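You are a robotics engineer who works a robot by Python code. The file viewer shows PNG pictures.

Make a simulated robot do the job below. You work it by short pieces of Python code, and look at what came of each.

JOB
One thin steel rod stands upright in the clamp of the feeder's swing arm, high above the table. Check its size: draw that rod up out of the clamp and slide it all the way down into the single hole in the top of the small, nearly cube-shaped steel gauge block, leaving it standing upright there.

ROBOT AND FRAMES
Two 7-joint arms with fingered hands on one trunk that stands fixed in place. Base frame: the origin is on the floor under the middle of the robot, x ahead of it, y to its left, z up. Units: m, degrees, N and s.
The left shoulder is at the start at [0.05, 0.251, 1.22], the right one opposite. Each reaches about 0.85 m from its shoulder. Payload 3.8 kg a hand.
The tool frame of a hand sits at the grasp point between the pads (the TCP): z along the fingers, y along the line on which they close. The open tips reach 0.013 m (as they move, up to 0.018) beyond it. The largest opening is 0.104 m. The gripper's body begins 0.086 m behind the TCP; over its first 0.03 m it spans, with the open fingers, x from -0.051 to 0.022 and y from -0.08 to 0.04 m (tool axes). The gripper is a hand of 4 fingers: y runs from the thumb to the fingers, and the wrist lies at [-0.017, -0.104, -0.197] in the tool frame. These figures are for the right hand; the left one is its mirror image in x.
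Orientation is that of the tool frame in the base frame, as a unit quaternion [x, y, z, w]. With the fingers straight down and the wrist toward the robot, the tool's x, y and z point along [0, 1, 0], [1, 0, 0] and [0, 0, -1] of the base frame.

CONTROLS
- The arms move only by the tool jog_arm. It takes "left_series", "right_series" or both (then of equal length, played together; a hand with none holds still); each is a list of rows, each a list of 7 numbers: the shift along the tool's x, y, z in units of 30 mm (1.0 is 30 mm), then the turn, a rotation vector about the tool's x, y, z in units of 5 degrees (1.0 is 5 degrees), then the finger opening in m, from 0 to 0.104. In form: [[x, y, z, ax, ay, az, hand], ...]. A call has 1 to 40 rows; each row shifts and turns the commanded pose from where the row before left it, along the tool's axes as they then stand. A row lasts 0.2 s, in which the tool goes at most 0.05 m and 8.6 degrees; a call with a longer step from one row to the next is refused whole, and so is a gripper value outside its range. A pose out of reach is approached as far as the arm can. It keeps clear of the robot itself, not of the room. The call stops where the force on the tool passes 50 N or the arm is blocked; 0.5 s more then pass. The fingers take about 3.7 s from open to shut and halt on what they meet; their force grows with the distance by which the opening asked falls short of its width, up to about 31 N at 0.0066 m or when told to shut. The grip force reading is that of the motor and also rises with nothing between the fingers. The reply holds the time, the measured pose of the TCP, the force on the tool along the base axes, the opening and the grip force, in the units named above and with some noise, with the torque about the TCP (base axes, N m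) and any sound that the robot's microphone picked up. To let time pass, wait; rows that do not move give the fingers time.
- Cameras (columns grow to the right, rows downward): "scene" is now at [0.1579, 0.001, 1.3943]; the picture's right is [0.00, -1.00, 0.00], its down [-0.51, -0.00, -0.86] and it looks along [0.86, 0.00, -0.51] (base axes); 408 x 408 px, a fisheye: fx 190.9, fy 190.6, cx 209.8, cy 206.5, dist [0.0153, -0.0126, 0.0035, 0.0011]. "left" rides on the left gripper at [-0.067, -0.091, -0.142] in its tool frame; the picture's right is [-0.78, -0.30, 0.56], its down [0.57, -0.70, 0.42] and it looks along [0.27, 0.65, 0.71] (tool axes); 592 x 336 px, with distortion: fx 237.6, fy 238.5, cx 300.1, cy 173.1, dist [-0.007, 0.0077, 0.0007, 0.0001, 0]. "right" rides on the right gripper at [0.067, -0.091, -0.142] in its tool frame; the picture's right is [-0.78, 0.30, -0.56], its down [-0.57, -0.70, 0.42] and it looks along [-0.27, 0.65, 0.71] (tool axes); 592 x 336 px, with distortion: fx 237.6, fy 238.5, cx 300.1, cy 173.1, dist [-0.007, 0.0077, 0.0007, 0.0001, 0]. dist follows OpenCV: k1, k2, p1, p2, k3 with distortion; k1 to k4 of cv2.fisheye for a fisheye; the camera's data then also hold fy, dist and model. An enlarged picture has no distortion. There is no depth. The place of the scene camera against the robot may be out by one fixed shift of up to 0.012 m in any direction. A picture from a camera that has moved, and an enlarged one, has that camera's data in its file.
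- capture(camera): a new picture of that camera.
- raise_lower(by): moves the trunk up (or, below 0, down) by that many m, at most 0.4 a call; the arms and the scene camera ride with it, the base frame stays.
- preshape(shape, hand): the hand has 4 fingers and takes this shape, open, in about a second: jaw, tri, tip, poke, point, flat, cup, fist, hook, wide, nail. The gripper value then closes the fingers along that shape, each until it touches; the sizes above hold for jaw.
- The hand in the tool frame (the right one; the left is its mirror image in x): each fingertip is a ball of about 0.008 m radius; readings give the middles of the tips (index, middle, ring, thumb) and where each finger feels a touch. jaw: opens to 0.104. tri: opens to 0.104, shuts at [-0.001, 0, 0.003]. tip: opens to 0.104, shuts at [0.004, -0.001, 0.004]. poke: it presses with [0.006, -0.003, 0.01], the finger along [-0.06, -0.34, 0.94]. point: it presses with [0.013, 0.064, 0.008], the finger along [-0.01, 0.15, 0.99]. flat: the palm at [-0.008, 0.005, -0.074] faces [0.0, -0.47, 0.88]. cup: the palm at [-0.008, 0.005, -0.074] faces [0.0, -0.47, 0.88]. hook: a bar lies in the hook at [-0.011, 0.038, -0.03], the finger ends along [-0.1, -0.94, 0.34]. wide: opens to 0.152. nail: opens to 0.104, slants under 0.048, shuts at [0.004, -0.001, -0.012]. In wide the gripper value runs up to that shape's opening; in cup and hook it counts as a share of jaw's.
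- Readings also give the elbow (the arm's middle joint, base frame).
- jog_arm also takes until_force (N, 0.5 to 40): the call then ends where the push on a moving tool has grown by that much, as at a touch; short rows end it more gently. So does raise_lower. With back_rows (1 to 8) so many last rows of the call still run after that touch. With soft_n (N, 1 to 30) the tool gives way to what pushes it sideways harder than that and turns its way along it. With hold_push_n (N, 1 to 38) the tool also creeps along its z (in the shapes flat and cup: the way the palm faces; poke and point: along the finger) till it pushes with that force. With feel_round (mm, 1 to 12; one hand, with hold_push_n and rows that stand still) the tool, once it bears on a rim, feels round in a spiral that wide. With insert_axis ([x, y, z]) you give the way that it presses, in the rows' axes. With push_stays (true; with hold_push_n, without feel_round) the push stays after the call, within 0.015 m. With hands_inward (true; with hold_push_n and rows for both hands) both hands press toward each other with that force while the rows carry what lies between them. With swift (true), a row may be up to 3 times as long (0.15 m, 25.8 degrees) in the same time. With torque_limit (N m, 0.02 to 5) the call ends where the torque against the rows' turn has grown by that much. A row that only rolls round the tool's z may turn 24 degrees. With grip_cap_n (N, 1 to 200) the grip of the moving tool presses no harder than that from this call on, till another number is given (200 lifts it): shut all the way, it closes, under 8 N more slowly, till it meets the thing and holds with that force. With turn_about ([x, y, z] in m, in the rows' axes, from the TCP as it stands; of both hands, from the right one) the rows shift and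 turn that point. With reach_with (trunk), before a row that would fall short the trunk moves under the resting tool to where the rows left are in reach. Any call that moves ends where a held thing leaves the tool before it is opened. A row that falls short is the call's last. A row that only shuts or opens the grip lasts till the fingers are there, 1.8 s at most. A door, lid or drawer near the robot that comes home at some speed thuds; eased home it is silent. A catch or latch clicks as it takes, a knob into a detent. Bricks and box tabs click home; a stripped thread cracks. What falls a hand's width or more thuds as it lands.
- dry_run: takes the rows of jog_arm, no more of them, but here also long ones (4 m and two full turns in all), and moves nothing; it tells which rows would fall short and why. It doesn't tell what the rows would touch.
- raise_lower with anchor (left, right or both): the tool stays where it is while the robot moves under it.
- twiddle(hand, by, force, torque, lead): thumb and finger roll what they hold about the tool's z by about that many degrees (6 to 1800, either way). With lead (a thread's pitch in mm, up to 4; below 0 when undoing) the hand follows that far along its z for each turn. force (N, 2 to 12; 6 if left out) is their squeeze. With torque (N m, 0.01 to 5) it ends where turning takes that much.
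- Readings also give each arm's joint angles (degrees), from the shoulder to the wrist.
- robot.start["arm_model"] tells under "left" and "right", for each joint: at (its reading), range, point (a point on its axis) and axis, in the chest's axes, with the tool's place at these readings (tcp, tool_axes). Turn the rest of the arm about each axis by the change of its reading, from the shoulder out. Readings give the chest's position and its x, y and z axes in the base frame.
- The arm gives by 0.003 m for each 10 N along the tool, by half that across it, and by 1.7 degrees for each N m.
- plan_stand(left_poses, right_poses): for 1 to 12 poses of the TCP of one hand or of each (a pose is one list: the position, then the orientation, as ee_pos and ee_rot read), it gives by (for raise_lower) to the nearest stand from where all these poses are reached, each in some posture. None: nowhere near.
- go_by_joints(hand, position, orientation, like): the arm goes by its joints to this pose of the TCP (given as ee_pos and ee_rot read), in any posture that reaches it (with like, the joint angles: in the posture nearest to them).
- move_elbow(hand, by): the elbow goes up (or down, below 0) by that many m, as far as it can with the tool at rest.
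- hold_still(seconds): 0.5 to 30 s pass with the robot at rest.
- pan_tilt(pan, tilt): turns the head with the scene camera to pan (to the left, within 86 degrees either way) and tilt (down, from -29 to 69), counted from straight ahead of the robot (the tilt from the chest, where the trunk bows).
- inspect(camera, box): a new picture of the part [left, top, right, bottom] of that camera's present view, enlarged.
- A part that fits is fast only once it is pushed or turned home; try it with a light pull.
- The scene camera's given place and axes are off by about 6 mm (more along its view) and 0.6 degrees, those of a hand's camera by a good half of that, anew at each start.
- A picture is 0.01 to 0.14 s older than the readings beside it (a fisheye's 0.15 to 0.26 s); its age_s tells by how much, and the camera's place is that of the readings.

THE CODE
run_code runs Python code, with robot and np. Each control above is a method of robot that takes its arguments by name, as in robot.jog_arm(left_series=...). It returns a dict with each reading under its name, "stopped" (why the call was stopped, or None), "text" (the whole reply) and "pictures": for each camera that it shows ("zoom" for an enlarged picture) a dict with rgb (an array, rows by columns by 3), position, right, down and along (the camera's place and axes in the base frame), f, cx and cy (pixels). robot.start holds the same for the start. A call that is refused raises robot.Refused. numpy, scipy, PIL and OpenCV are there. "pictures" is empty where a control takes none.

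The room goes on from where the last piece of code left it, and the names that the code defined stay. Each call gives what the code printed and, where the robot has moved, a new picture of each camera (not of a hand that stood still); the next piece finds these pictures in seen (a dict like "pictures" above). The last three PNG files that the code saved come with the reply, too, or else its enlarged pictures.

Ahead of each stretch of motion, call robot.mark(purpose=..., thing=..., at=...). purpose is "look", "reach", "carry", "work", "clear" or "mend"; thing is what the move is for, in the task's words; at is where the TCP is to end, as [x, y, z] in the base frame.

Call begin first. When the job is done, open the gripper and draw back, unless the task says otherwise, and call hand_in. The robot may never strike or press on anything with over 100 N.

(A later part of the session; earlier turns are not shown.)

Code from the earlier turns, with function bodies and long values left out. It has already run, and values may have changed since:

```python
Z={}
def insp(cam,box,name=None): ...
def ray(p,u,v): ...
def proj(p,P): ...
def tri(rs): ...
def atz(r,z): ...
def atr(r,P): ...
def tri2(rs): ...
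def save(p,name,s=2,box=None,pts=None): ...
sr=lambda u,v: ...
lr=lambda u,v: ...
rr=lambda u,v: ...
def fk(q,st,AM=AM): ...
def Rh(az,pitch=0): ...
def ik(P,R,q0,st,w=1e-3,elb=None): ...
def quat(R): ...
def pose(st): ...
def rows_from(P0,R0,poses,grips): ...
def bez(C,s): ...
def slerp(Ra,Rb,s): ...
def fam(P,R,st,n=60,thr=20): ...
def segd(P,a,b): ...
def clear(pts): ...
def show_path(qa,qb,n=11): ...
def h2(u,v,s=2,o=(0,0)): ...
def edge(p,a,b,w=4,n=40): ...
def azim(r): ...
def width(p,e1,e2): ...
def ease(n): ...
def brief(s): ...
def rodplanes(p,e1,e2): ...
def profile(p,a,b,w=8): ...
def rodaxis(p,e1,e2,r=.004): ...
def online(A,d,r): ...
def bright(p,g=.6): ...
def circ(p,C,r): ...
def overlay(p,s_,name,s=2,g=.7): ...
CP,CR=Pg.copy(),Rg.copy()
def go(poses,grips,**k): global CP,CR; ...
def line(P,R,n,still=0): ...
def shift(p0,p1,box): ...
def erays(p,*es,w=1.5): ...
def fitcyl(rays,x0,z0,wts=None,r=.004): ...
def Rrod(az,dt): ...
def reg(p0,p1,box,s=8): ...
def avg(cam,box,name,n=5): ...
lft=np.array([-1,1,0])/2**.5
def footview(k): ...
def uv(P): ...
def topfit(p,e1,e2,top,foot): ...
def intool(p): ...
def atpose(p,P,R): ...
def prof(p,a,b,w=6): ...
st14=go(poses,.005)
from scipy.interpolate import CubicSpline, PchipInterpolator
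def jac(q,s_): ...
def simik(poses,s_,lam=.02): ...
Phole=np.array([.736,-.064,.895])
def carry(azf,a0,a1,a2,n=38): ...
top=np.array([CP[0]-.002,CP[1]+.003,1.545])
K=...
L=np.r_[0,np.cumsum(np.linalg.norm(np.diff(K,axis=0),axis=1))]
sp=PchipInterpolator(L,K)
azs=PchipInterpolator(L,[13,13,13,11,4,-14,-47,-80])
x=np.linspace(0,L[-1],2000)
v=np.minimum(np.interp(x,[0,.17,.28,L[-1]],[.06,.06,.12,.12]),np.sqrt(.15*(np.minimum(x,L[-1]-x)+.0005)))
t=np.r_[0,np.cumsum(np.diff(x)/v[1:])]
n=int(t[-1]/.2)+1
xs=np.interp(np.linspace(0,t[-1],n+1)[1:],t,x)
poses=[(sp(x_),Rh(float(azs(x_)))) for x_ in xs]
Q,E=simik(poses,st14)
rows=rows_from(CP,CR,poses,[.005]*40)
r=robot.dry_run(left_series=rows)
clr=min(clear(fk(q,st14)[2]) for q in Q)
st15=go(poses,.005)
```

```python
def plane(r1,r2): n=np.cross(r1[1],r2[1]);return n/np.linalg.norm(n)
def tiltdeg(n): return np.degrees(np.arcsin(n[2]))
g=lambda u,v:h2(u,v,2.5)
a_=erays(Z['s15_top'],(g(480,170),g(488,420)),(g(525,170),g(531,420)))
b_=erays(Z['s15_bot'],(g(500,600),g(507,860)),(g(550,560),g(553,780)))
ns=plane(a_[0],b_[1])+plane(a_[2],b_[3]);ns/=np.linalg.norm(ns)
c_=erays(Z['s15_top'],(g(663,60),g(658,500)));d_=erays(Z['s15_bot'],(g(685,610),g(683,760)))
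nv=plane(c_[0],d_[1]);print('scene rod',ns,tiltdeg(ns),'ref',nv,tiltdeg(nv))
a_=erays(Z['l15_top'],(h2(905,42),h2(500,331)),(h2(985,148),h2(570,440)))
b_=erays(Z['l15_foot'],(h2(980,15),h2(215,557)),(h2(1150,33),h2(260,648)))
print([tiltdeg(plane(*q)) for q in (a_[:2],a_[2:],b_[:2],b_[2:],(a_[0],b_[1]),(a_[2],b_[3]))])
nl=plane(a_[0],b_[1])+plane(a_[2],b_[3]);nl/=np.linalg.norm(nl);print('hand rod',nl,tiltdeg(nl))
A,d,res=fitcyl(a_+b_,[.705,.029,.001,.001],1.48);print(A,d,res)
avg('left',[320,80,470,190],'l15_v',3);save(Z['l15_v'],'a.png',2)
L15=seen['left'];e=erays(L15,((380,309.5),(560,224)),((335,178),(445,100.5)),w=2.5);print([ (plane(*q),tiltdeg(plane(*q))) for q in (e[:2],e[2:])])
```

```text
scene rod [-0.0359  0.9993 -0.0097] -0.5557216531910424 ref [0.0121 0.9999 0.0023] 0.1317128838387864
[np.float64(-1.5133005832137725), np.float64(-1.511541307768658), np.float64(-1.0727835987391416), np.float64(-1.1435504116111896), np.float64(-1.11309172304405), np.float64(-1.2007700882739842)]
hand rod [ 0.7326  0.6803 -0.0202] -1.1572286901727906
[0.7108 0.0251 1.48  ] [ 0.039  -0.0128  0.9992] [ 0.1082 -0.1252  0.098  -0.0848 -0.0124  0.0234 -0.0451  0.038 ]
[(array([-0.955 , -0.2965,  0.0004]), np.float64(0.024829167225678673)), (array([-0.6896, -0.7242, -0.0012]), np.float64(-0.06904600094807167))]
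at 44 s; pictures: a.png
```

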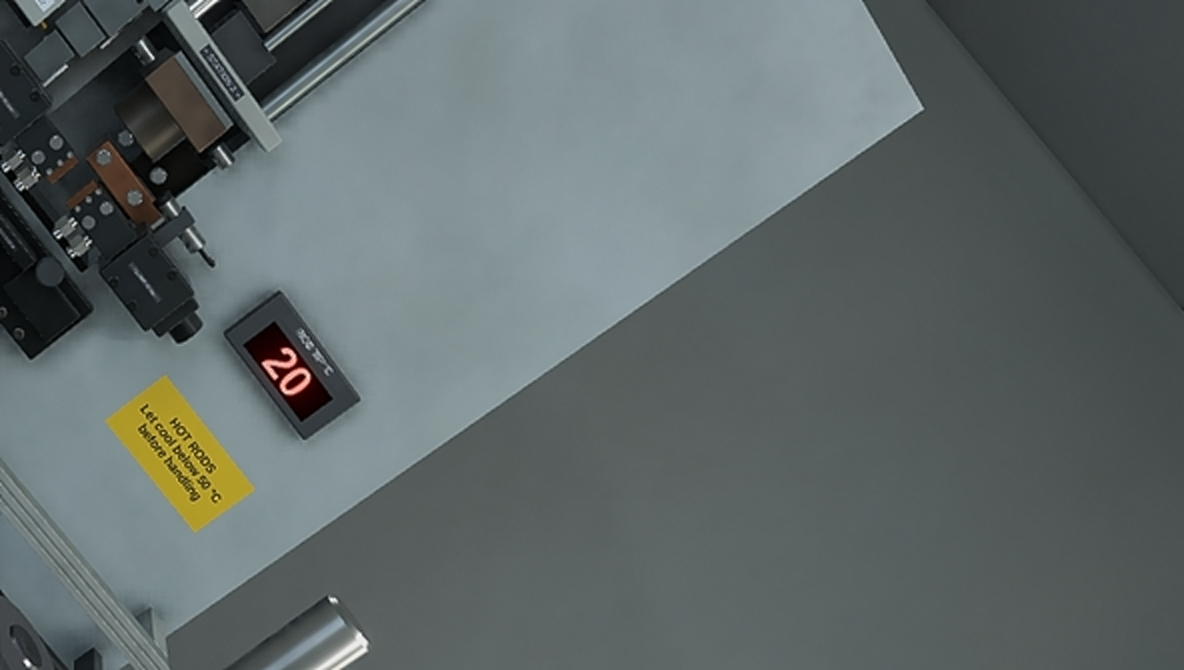

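```python
avg('left',[274,175,374,232],'l15_top',3);avg('left',[125,279,225,336],'l15_foot',3)
a_=erays(Z['l15_top'],(h2(905,42),h2(500,331)),(h2(985,148),h2(570,440)))
b_=erays(Z['l15_foot'],(h2(980,15),h2(215,557)),(h2(1150,33),h2(260,648)))
print([round(tiltdeg(plane(*q)),3) for q in (a_[:2],a_[2:],b_[:2],b_[2:],(a_[0],b_[1]),(a_[2],b_[3]))])
nl=plane(a_[0],b_[1])+plane(a_[2],b_[3]);nl/=np.linalg.norm(nl)
ns2=ns-[0,0,nv[2]];d=np.cross(nl,ns2);d/=np.linalg.norm(d);d*=np.sign(d[2]);print(d)
P15,R15=pose(st15);dt=CR.T@d;print('tool',dt,R15.T@d)
At=np.array([0,-.001,.0008])
A=CP+CR@At
Ft=CR.T@(online(A,d,ray(atpose(Z['l15_foot'],CP,CR),*h2(218,614)))-CP);Tt=CR.T@(online(A,d,ray(atpose(Z['l15_top'],CP,CR),*h2(967,79)))-CP);print(Ft,Tt,np.linalg.norm(Ft-Tt))
print(online(A,d,ray(Z['s15_bot'],*g(529,876)))-online(A,d,ray(Z['s15_top'],*g(502,156))))
save(Z['l15_top'],'a.png',2);save(Z['l15_foot'],'b.png',2)
def descend(azf,am,end,n=20):
    o=[]
    for s in ease(n):
        az=bez([[-80],[am],[azf]],s)[0]
        o.append((bez([CP,[.72,-.04,1.36],end],s),slerp(Rh(az),Rrod(az,dt),min(1,2*s))))
    return o
for azf,am in [(-70,-80),(-70,-88),(-70,-96),(-75,-85),(-65,-90)]:
    R=Rrod(azf,dt);end=Phole+[0,0,.022]-R@Ft-R[:,1]*.015+R[:,2]*.012
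    poses=descend(azf,am,end);ex=[(Phole-R@Ft+[0,0,z],R) for z in (.005,-.02,-.04,-.065)]
    Q,E=simik(poses+ex,st15);print(azf,am,np.abs(np.diff(Q,axis=0)).max(0).round(0),Q[-4].round(0),Q[-1].round(0),E.max().round(4),min(clear(fk(q,st15)[2]) for q in Q),proj(atpose(L15,end,R),[Phole]))
```

```text
[np.float64(-1.511), np.float64(-1.51), np.float64(-1.073), np.float64(-1.143), np.float64(-1.113), np.float64(-1.2)]
[0.0159 0.0126 0.9998]
tool [-0.9998  0.0178 -0.0096] [-0.9998  0.0178 -0.0097]
[ 0.1985 -0.0045  0.0027] [-0.05   -0.0001  0.0003] 0.24850717588702048
[-0.004  -0.0031 -0.2504]
-70 -80 [ 6.  5. 16.  4. 21. 11. 14.] [  99.    7. -128.   63.  -38.  -34. -115.] [  89.    4. -128.   53.  -48.  -36. -109.] 0.0016 0.094 [[119.6444 325.0667]]
-70 -88 [ 4.  3. 14.  4. 12. 10.  8.] [  99.    7. -128.   63.  -38.  -34. -115.] [  89.    4. -128.   53.  -48.  -36. -109.] 0.0003 0.093 [[119.6444 325.0667]]
-70 -96 [ 5.  2. 14.  4.  9. 10.  7.] [  98.    7. -126.   63.  -39.  -33. -117.] [  88.    4. -126.   53.  -49.  -35. -110.] 0.0001 0.093 [[119.6444 325.0667]]
-75 -85 [ 4.  3. 13.  4. 10.  9.  6.] [  98.    7. -127.   59.  -53.  -30. -103.] [  88.    4. -128.   49.  -62.  -33.  -96.] 0.0005 0.093 [[119.6444 325.0667]]
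-65 -90 [ 6.  4. 15.  4. 14. 10. 10.] [ 100.    5. -129.   66.  -27.  -39. -124.] [  90.    3. -128.   57.  -36.  -40. -119.] 0.0004 0.093 [[119.6444 325.0667]]
at 44 s; pictures: a.png, b.png
```

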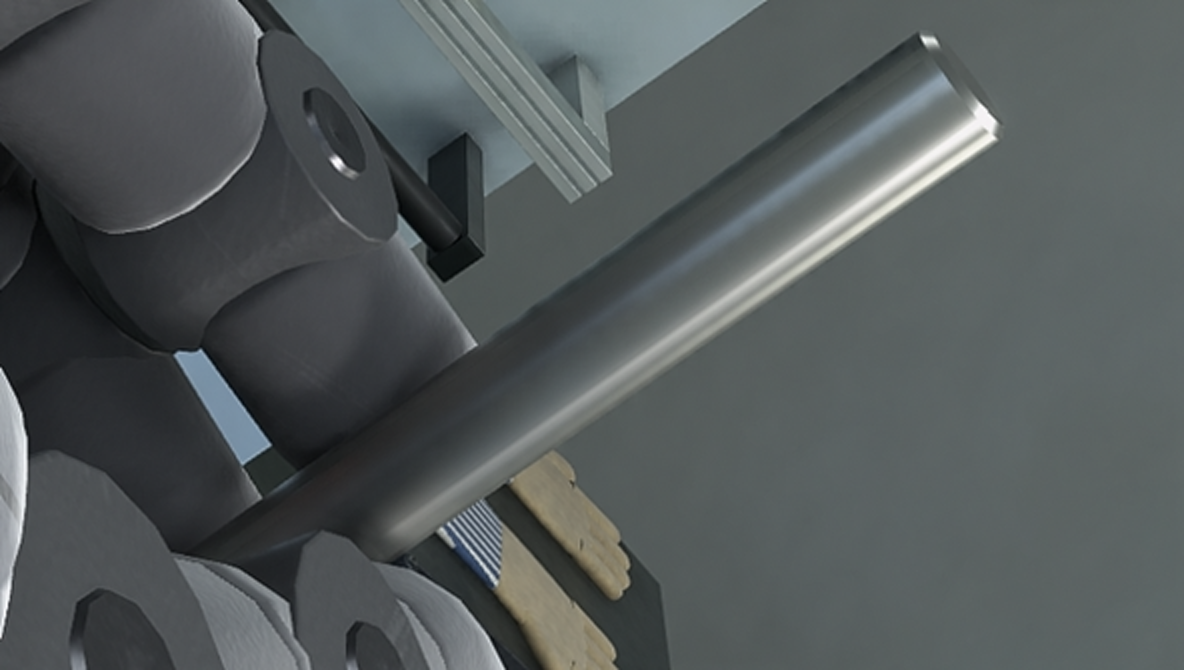

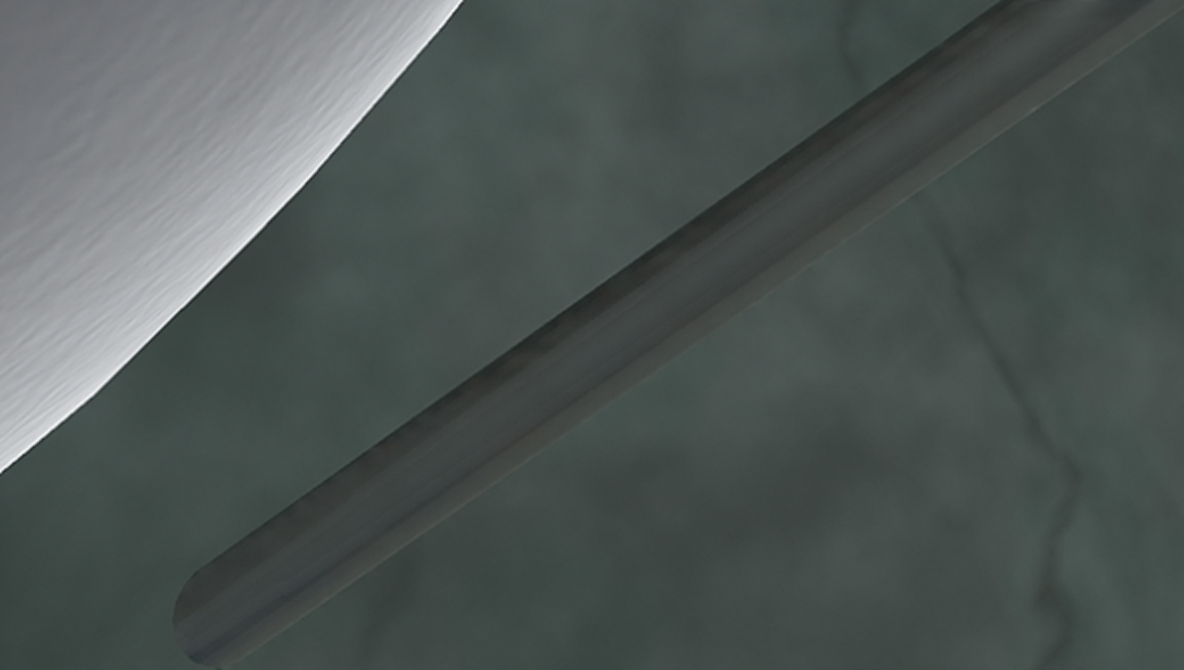

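```python
azf=-72;R=Rrod(azf,dt);end=Phole+[0,0,.022]-R@Ft
q=atz(ray(atpose(L15,end,R),172,327),Phole[2]);end=end+(Phole-q);print(Phole-q,end)
def descend(azf,am,end,n=22):
    o=[]
    for s in ease(n):
        az=bez([[-80],[am],[azf]],s)[0]
        o.append((bez([CP,[.70,-.015,1.34],end],s),slerp(Rh(az),Rrod(az,dt),min(1,2*s))))
    return o
poses=descend(azf,-88,end);ex=[(Phole-R@Ft+[0,0,z],R) for z in (.005,-.02,-.04,-.065)]
Q,E=simik(poses+ex,st15);clr=min(clear(fk(q,st15)[2]) for q in Q);print(np.abs(np.diff(Q,axis=0)).max(0).round(0),Q[-4].round(0),Q[-1].round(0),E.max().round(4),clr)
r=robot.dry_run(left_series=rows_from(CP,CR,poses+ex,[.005]*40));print(r['text'])
assert r['text'].startswith('every row') and clr>.07 and Q[-1][5]<-20
robot.mark(purpose='carry',thing='steel rod',at=ex[0][0].tolist())
st16=go(poses,.005);brief(st16)
insp('left',[125,279,225,336],'l16_foot');save(Z['l16_foot'],'a.png',2)
insp('scene',[208,226,242,260],'s16');save(Z['s16'],'b.png',2.5)
insp('right',[165,180,245,240],'r16');save(Z['r16'],'c.png',2)
```

```text
[-0.024   0.0375  0.    ] [ 0.7127 -0.0255  1.1156]
[ 5.  8. 12. 14.  9.  9.  5.] [  98.    7. -126.   62.  -44.  -32. -112.] [  88.    4. -127.   52.  -54.  -34. -105.] 0.0003 0.088
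every row is in reach
left fingertips at the last pose, as now bent (base frame): [[0.746, -0.063, 1.037], [0.746, -0.062, 1.018], [0.713, -0.005, 0.999], [0.727, -0.069, 1.028]]
stopped stopped in row 10 (left hand): the held thing left the tool; the commanded pose is now the measured one t 46.1
  left_ee_pos: [0.7045, -0.0018, 1.3495]
  left_ee_rot: [0.472, 0.529, -0.463, 0.532]
  left_contact_force: [-0.1, -0.3, -0.6]
  left_moment: [0.0, 0.03, 0.01]
  left_gripper_width: 0.0037
  left_grasp_force: 0.0
  left_fingertips: [[-0.0087, 0.0108, 0.0039], [0.0109, 0.0105, 0.0041], [0.0299, -0.0072, -0.0538], [-0.0004, -0.0109, 0.0027]]
  left_joint angles: [108.3, 26.3, -92.7, 70.9, -72.5, 6.8, -97.6]
  left_elbow: [0.3469, 0.3648, 1.2923]
  left joints allow a turn about the tool's z of: [10.0, -70.0]
  chest position: [0.0336, 0.0007, 1.2214]
  heard: thud
  stopped in row 10 (left hand): the held thing left the tool; the commanded pose is now the measured one
at 46 s; pictures: scene, left, a.png, b.png, c.png
```

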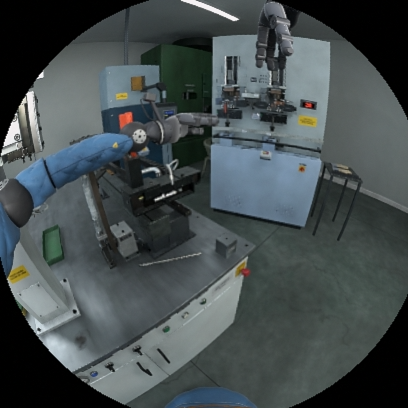

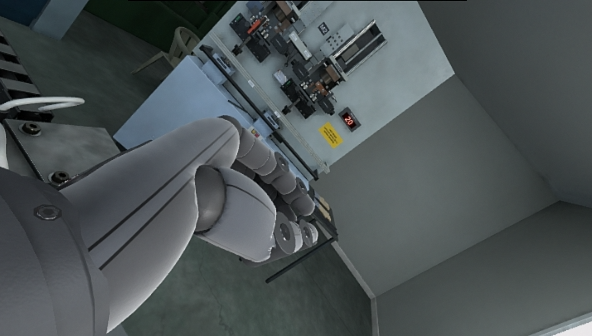

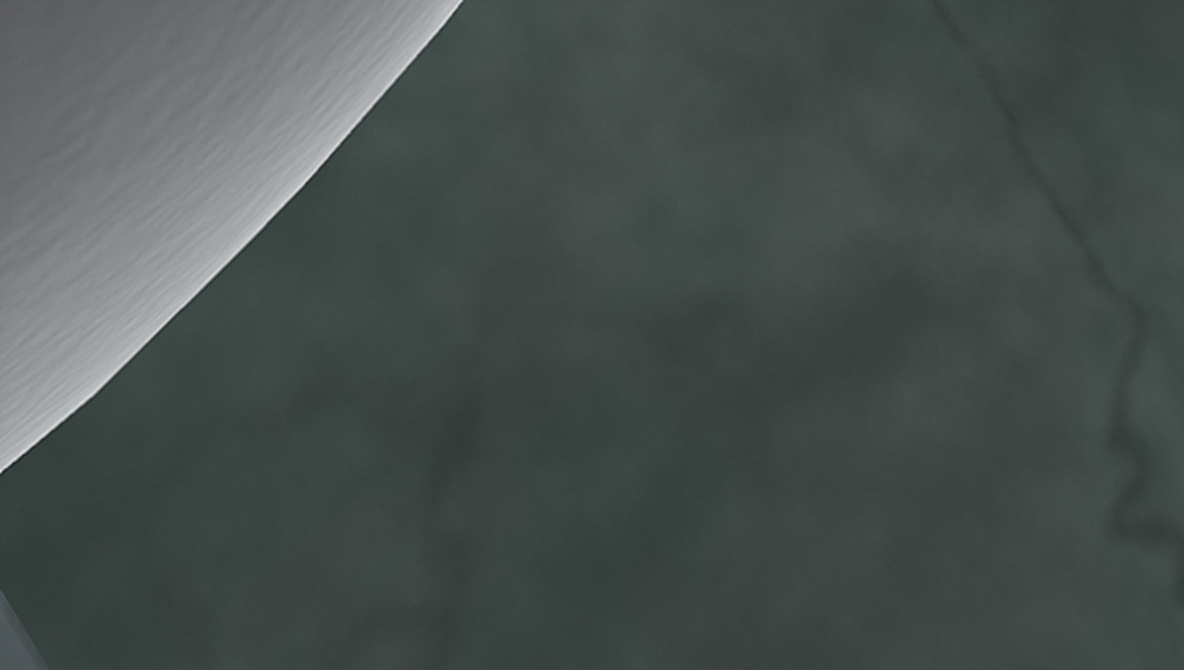

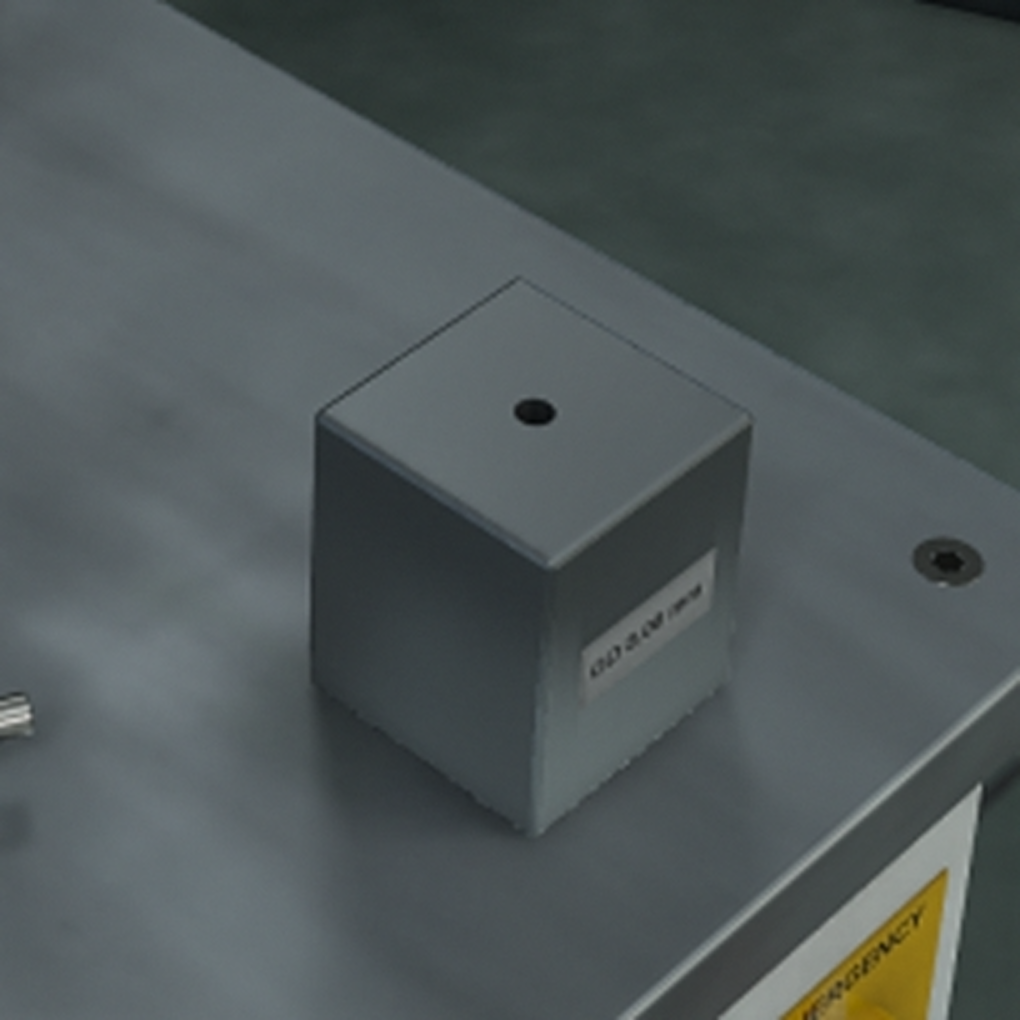

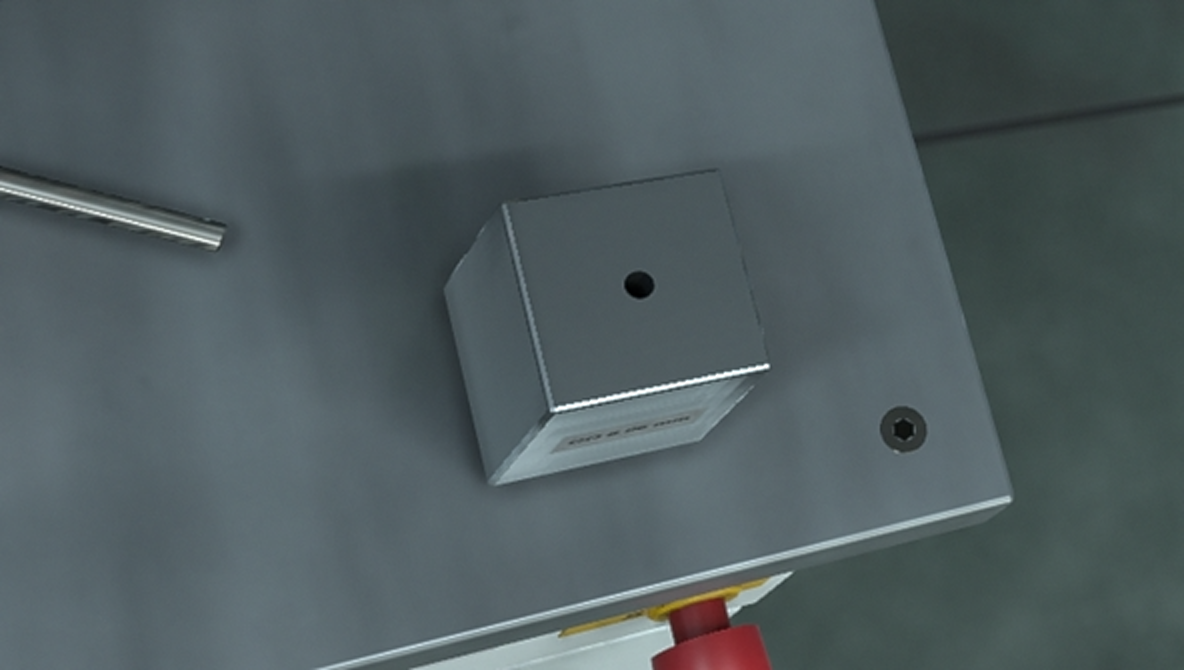

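```python
a=robot.capture(camera='right');b=robot.capture(camera='scene');c=robot.capture(camera='right')
print(a['text'],c['text'])
save(a['pictures']['right'],'a.png',2);save(b['pictures']['scene'],'b.png',2.5);save(c['pictures']['right'],'c.png',2)
```

```text
taken taken
at 46 s; pictures: a.png, b.png, c.png
```

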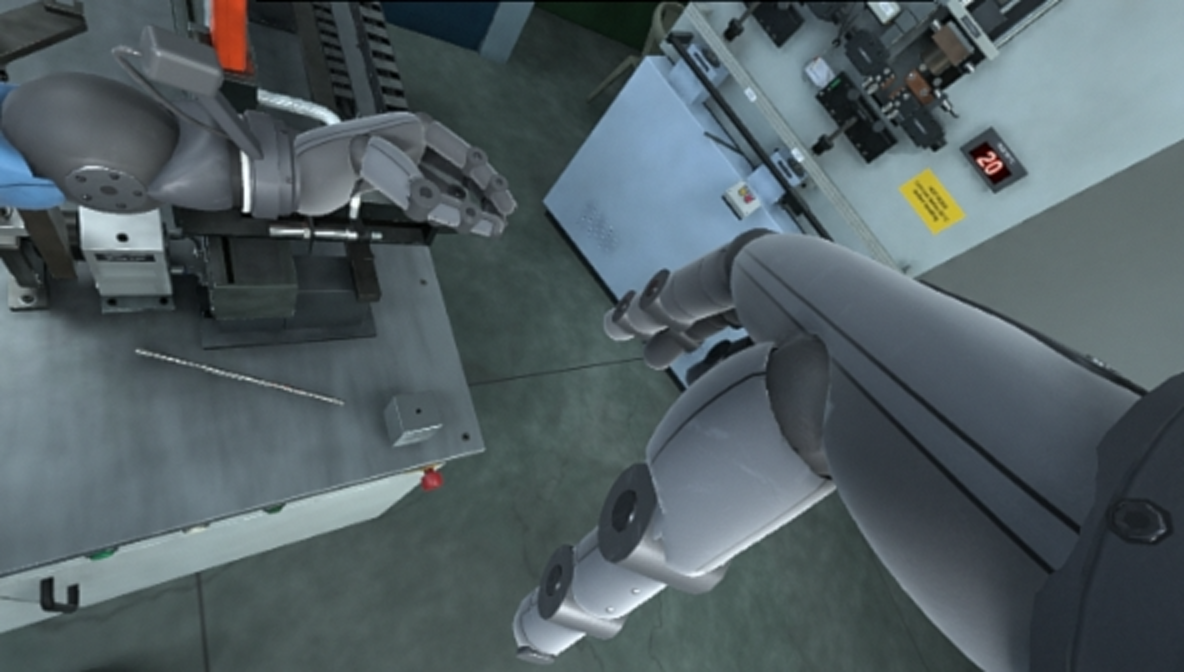

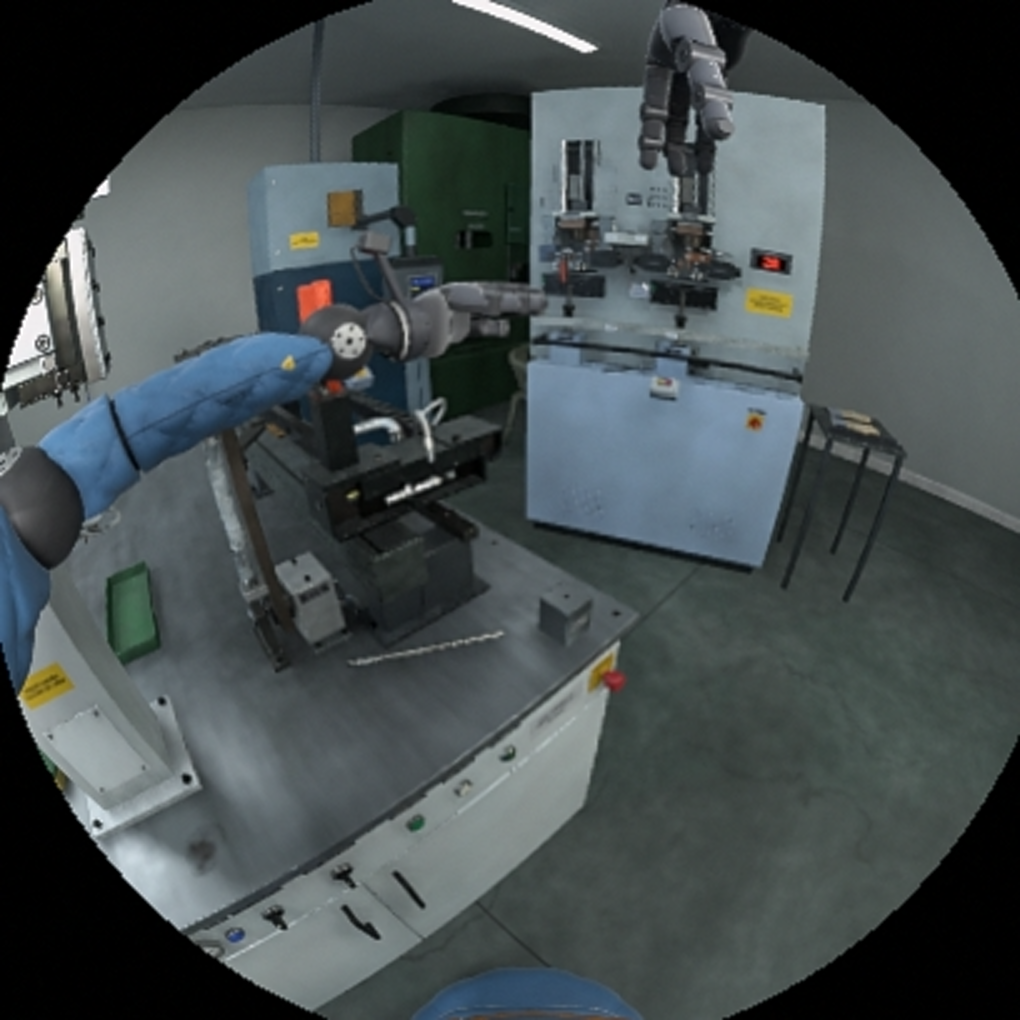

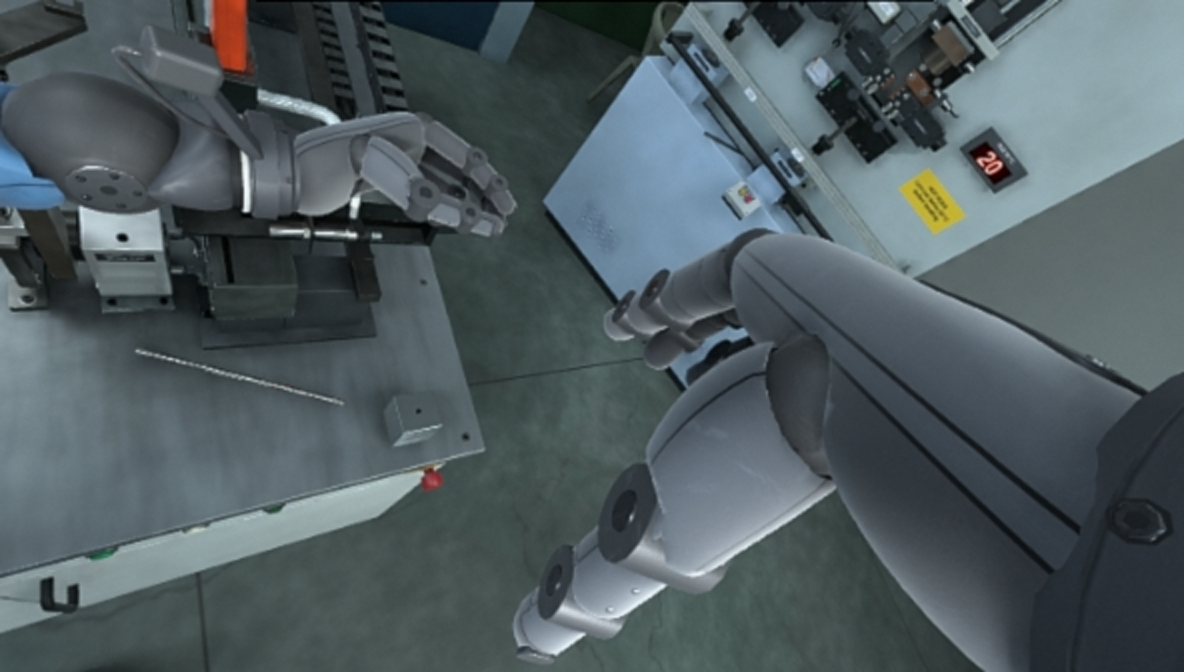

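```python
insp('right',[55,150,185,224],'r17');insp('scene',[130,220,210,300],'s17')
st17=robot.hold_still(seconds=1);brief(st17)
insp('right',[55,150,185,224],'r18');insp('scene',[130,220,210,300],'s18')
save(Z['r17'],'a.png',2);save(Z['r18'],'b.png',2);save(Z['s18'],'c.png',2.5)
```

```text
stopped None t 47.1
  left_ee_pos: [0.7046, -0.002, 1.349]
  left_ee_rot: [0.472, 0.529, -0.463, 0.532]
  left_contact_force: [0.2, 0.3, 0.4]
  left_mean force: [0.25, 0.21, 0.02]
  left_moment: [0.01, -0.01, -0.03]
  left_gripper_width: 0.0037
  left_grasp_force: 0.2
  left_fingertips: [[-0.0087, 0.0108, 0.0039], [0.0109, 0.0105, 0.0041], [0.0299, -0.0072, -0.0538], [-0.0004, -0.0109, 0.0027]]
  left_joint angles: [108.3, 26.3, -92.7, 70.9, -72.5, 6.9, -97.7]
  left_elbow: [0.3469, 0.3648, 1.2923]
  chest position: [0.0337, 0.0006, 1.2213]
at 47 s; pictures: scene, a.png, b.png, c.png
```

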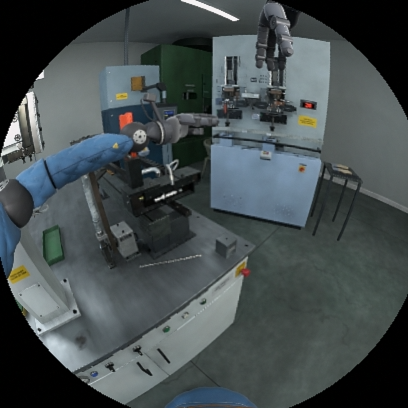

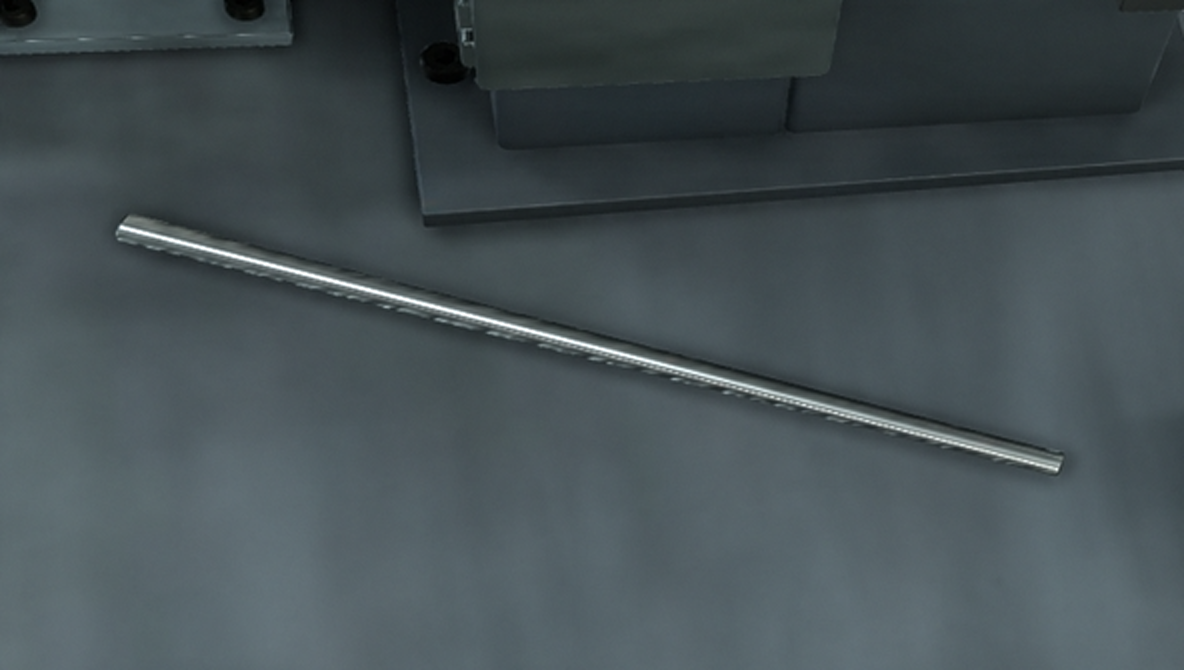

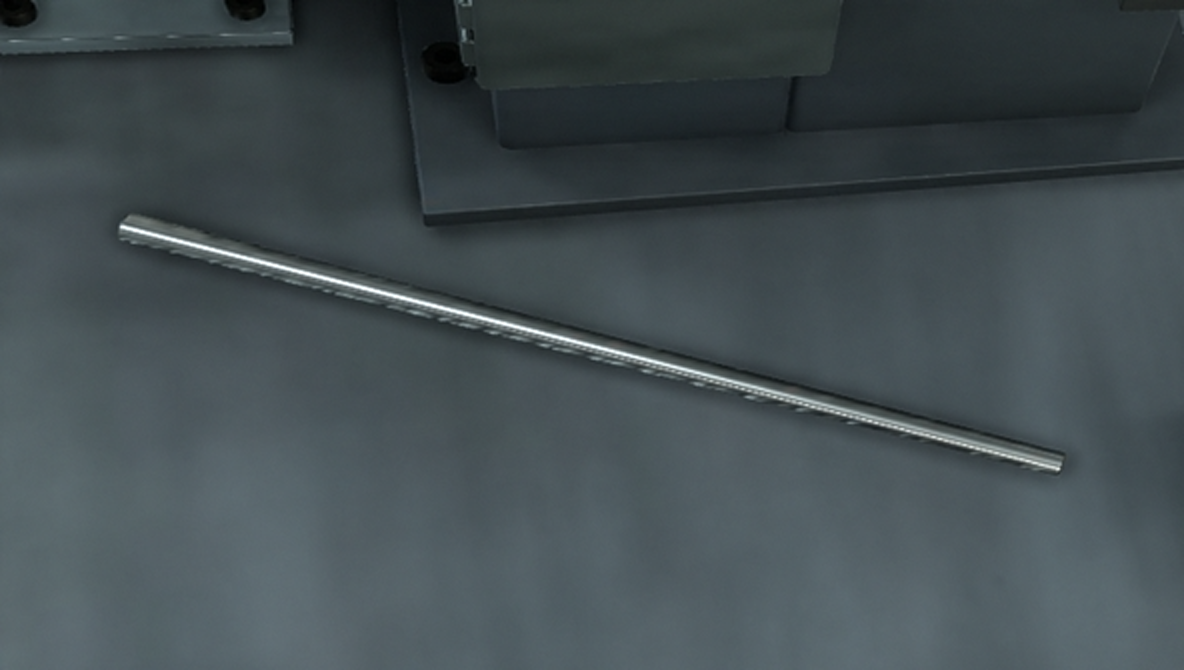

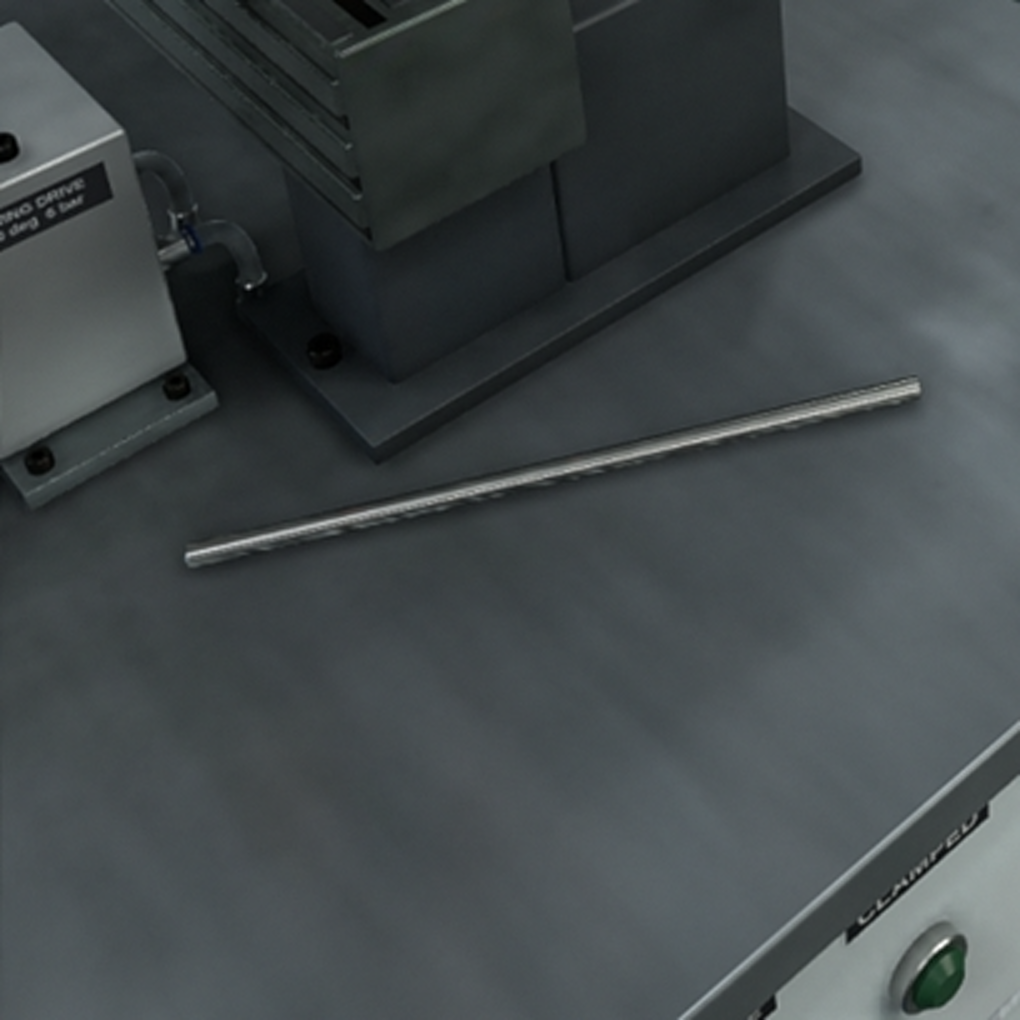

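```python
rA=[ray(Z['r18'],*h2(125,227)),ray(Z['s18'],*g(189,557))];rB=[ray(Z['r18'],*h2(1062,464)),ray(Z['s18'],*g(920,387))]
print(tri(rA),tri(rB))
for z in (.82,.83,.84):
    for i in (0,1): print(z,i,atz(rA[i],z),atz(rB[i],z),np.linalg.norm(atz(rA[i],z)-atz(rB[i],z)))
print('plate corner',atz(ray(Z['r18'],*h2(425,226)),.825),'overhang',tri([ray(Z['r18'],*h2(483,89)),ray(Z['s18'],*g(378,251))]),tri([ray(Z['r18'],*h2(830,74)),ray(Z['s18'],*g(585,143))]))
print('slide',tri([sr(404,645),rr(180,235)]),tri([sr(574,640),rr(380,300)]))
avg('right',[175,65,275,122],'r_hand',3);save(bright(Z['r_hand'],.8),'a.png',4,box=[280,60,540,335])
avg('scene',[190,105,224,139],'s_hand',3);save(bright(Z['s_hand'],.8),'b.png',2.5)
avg('left',[245,190,345,247],'l_hand',3);save(bright(Z['l_hand'],.7),'c.png',2)
```

```text
(array([0.6267, 0.273 , 0.841 ]), [1.1, 1.1]) (array([0.7077, 0.0319, 0.8377]), [0.7, 0.7])
0.82 0 [0.6327 0.2799 0.82  ] [0.7143 0.0326 0.82  ] 0.2604025460771521
0.82 1 [0.6446 0.2846 0.82  ] [0.7252 0.0337 0.82  ] 0.26354966476871255
0.83 0 [0.6299 0.276  0.83  ] [0.7105 0.0318 0.83  ] 0.25719007943420674
0.83 1 [0.6361 0.2797 0.83  ] [0.7153 0.0331 0.83  ] 0.2589677860349033
0.84 0 [0.6271 0.2722 0.84  ] [0.7067 0.031  0.84  ] 0.2539776127912613
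0.84 1 [0.6277 0.2747 0.84  ] [0.7055 0.0325 0.84  ] 0.2543859073010939
plate corner [0.6746 0.2251 0.825 ] overhang (array([0.6818, 0.2113, 0.9267]), [0.8, 0.8]) (array([0.7434, 0.1527, 0.9233]), [1.0, 1.0])
slide (array([0.703 , 0.2717, 1.0336]), [2.0, 2.0]) (array([0.8193, 0.0786, 0.9677]), [0.9, 0.9])
at 47 s; pictures: a.png, b.png, c.png
```

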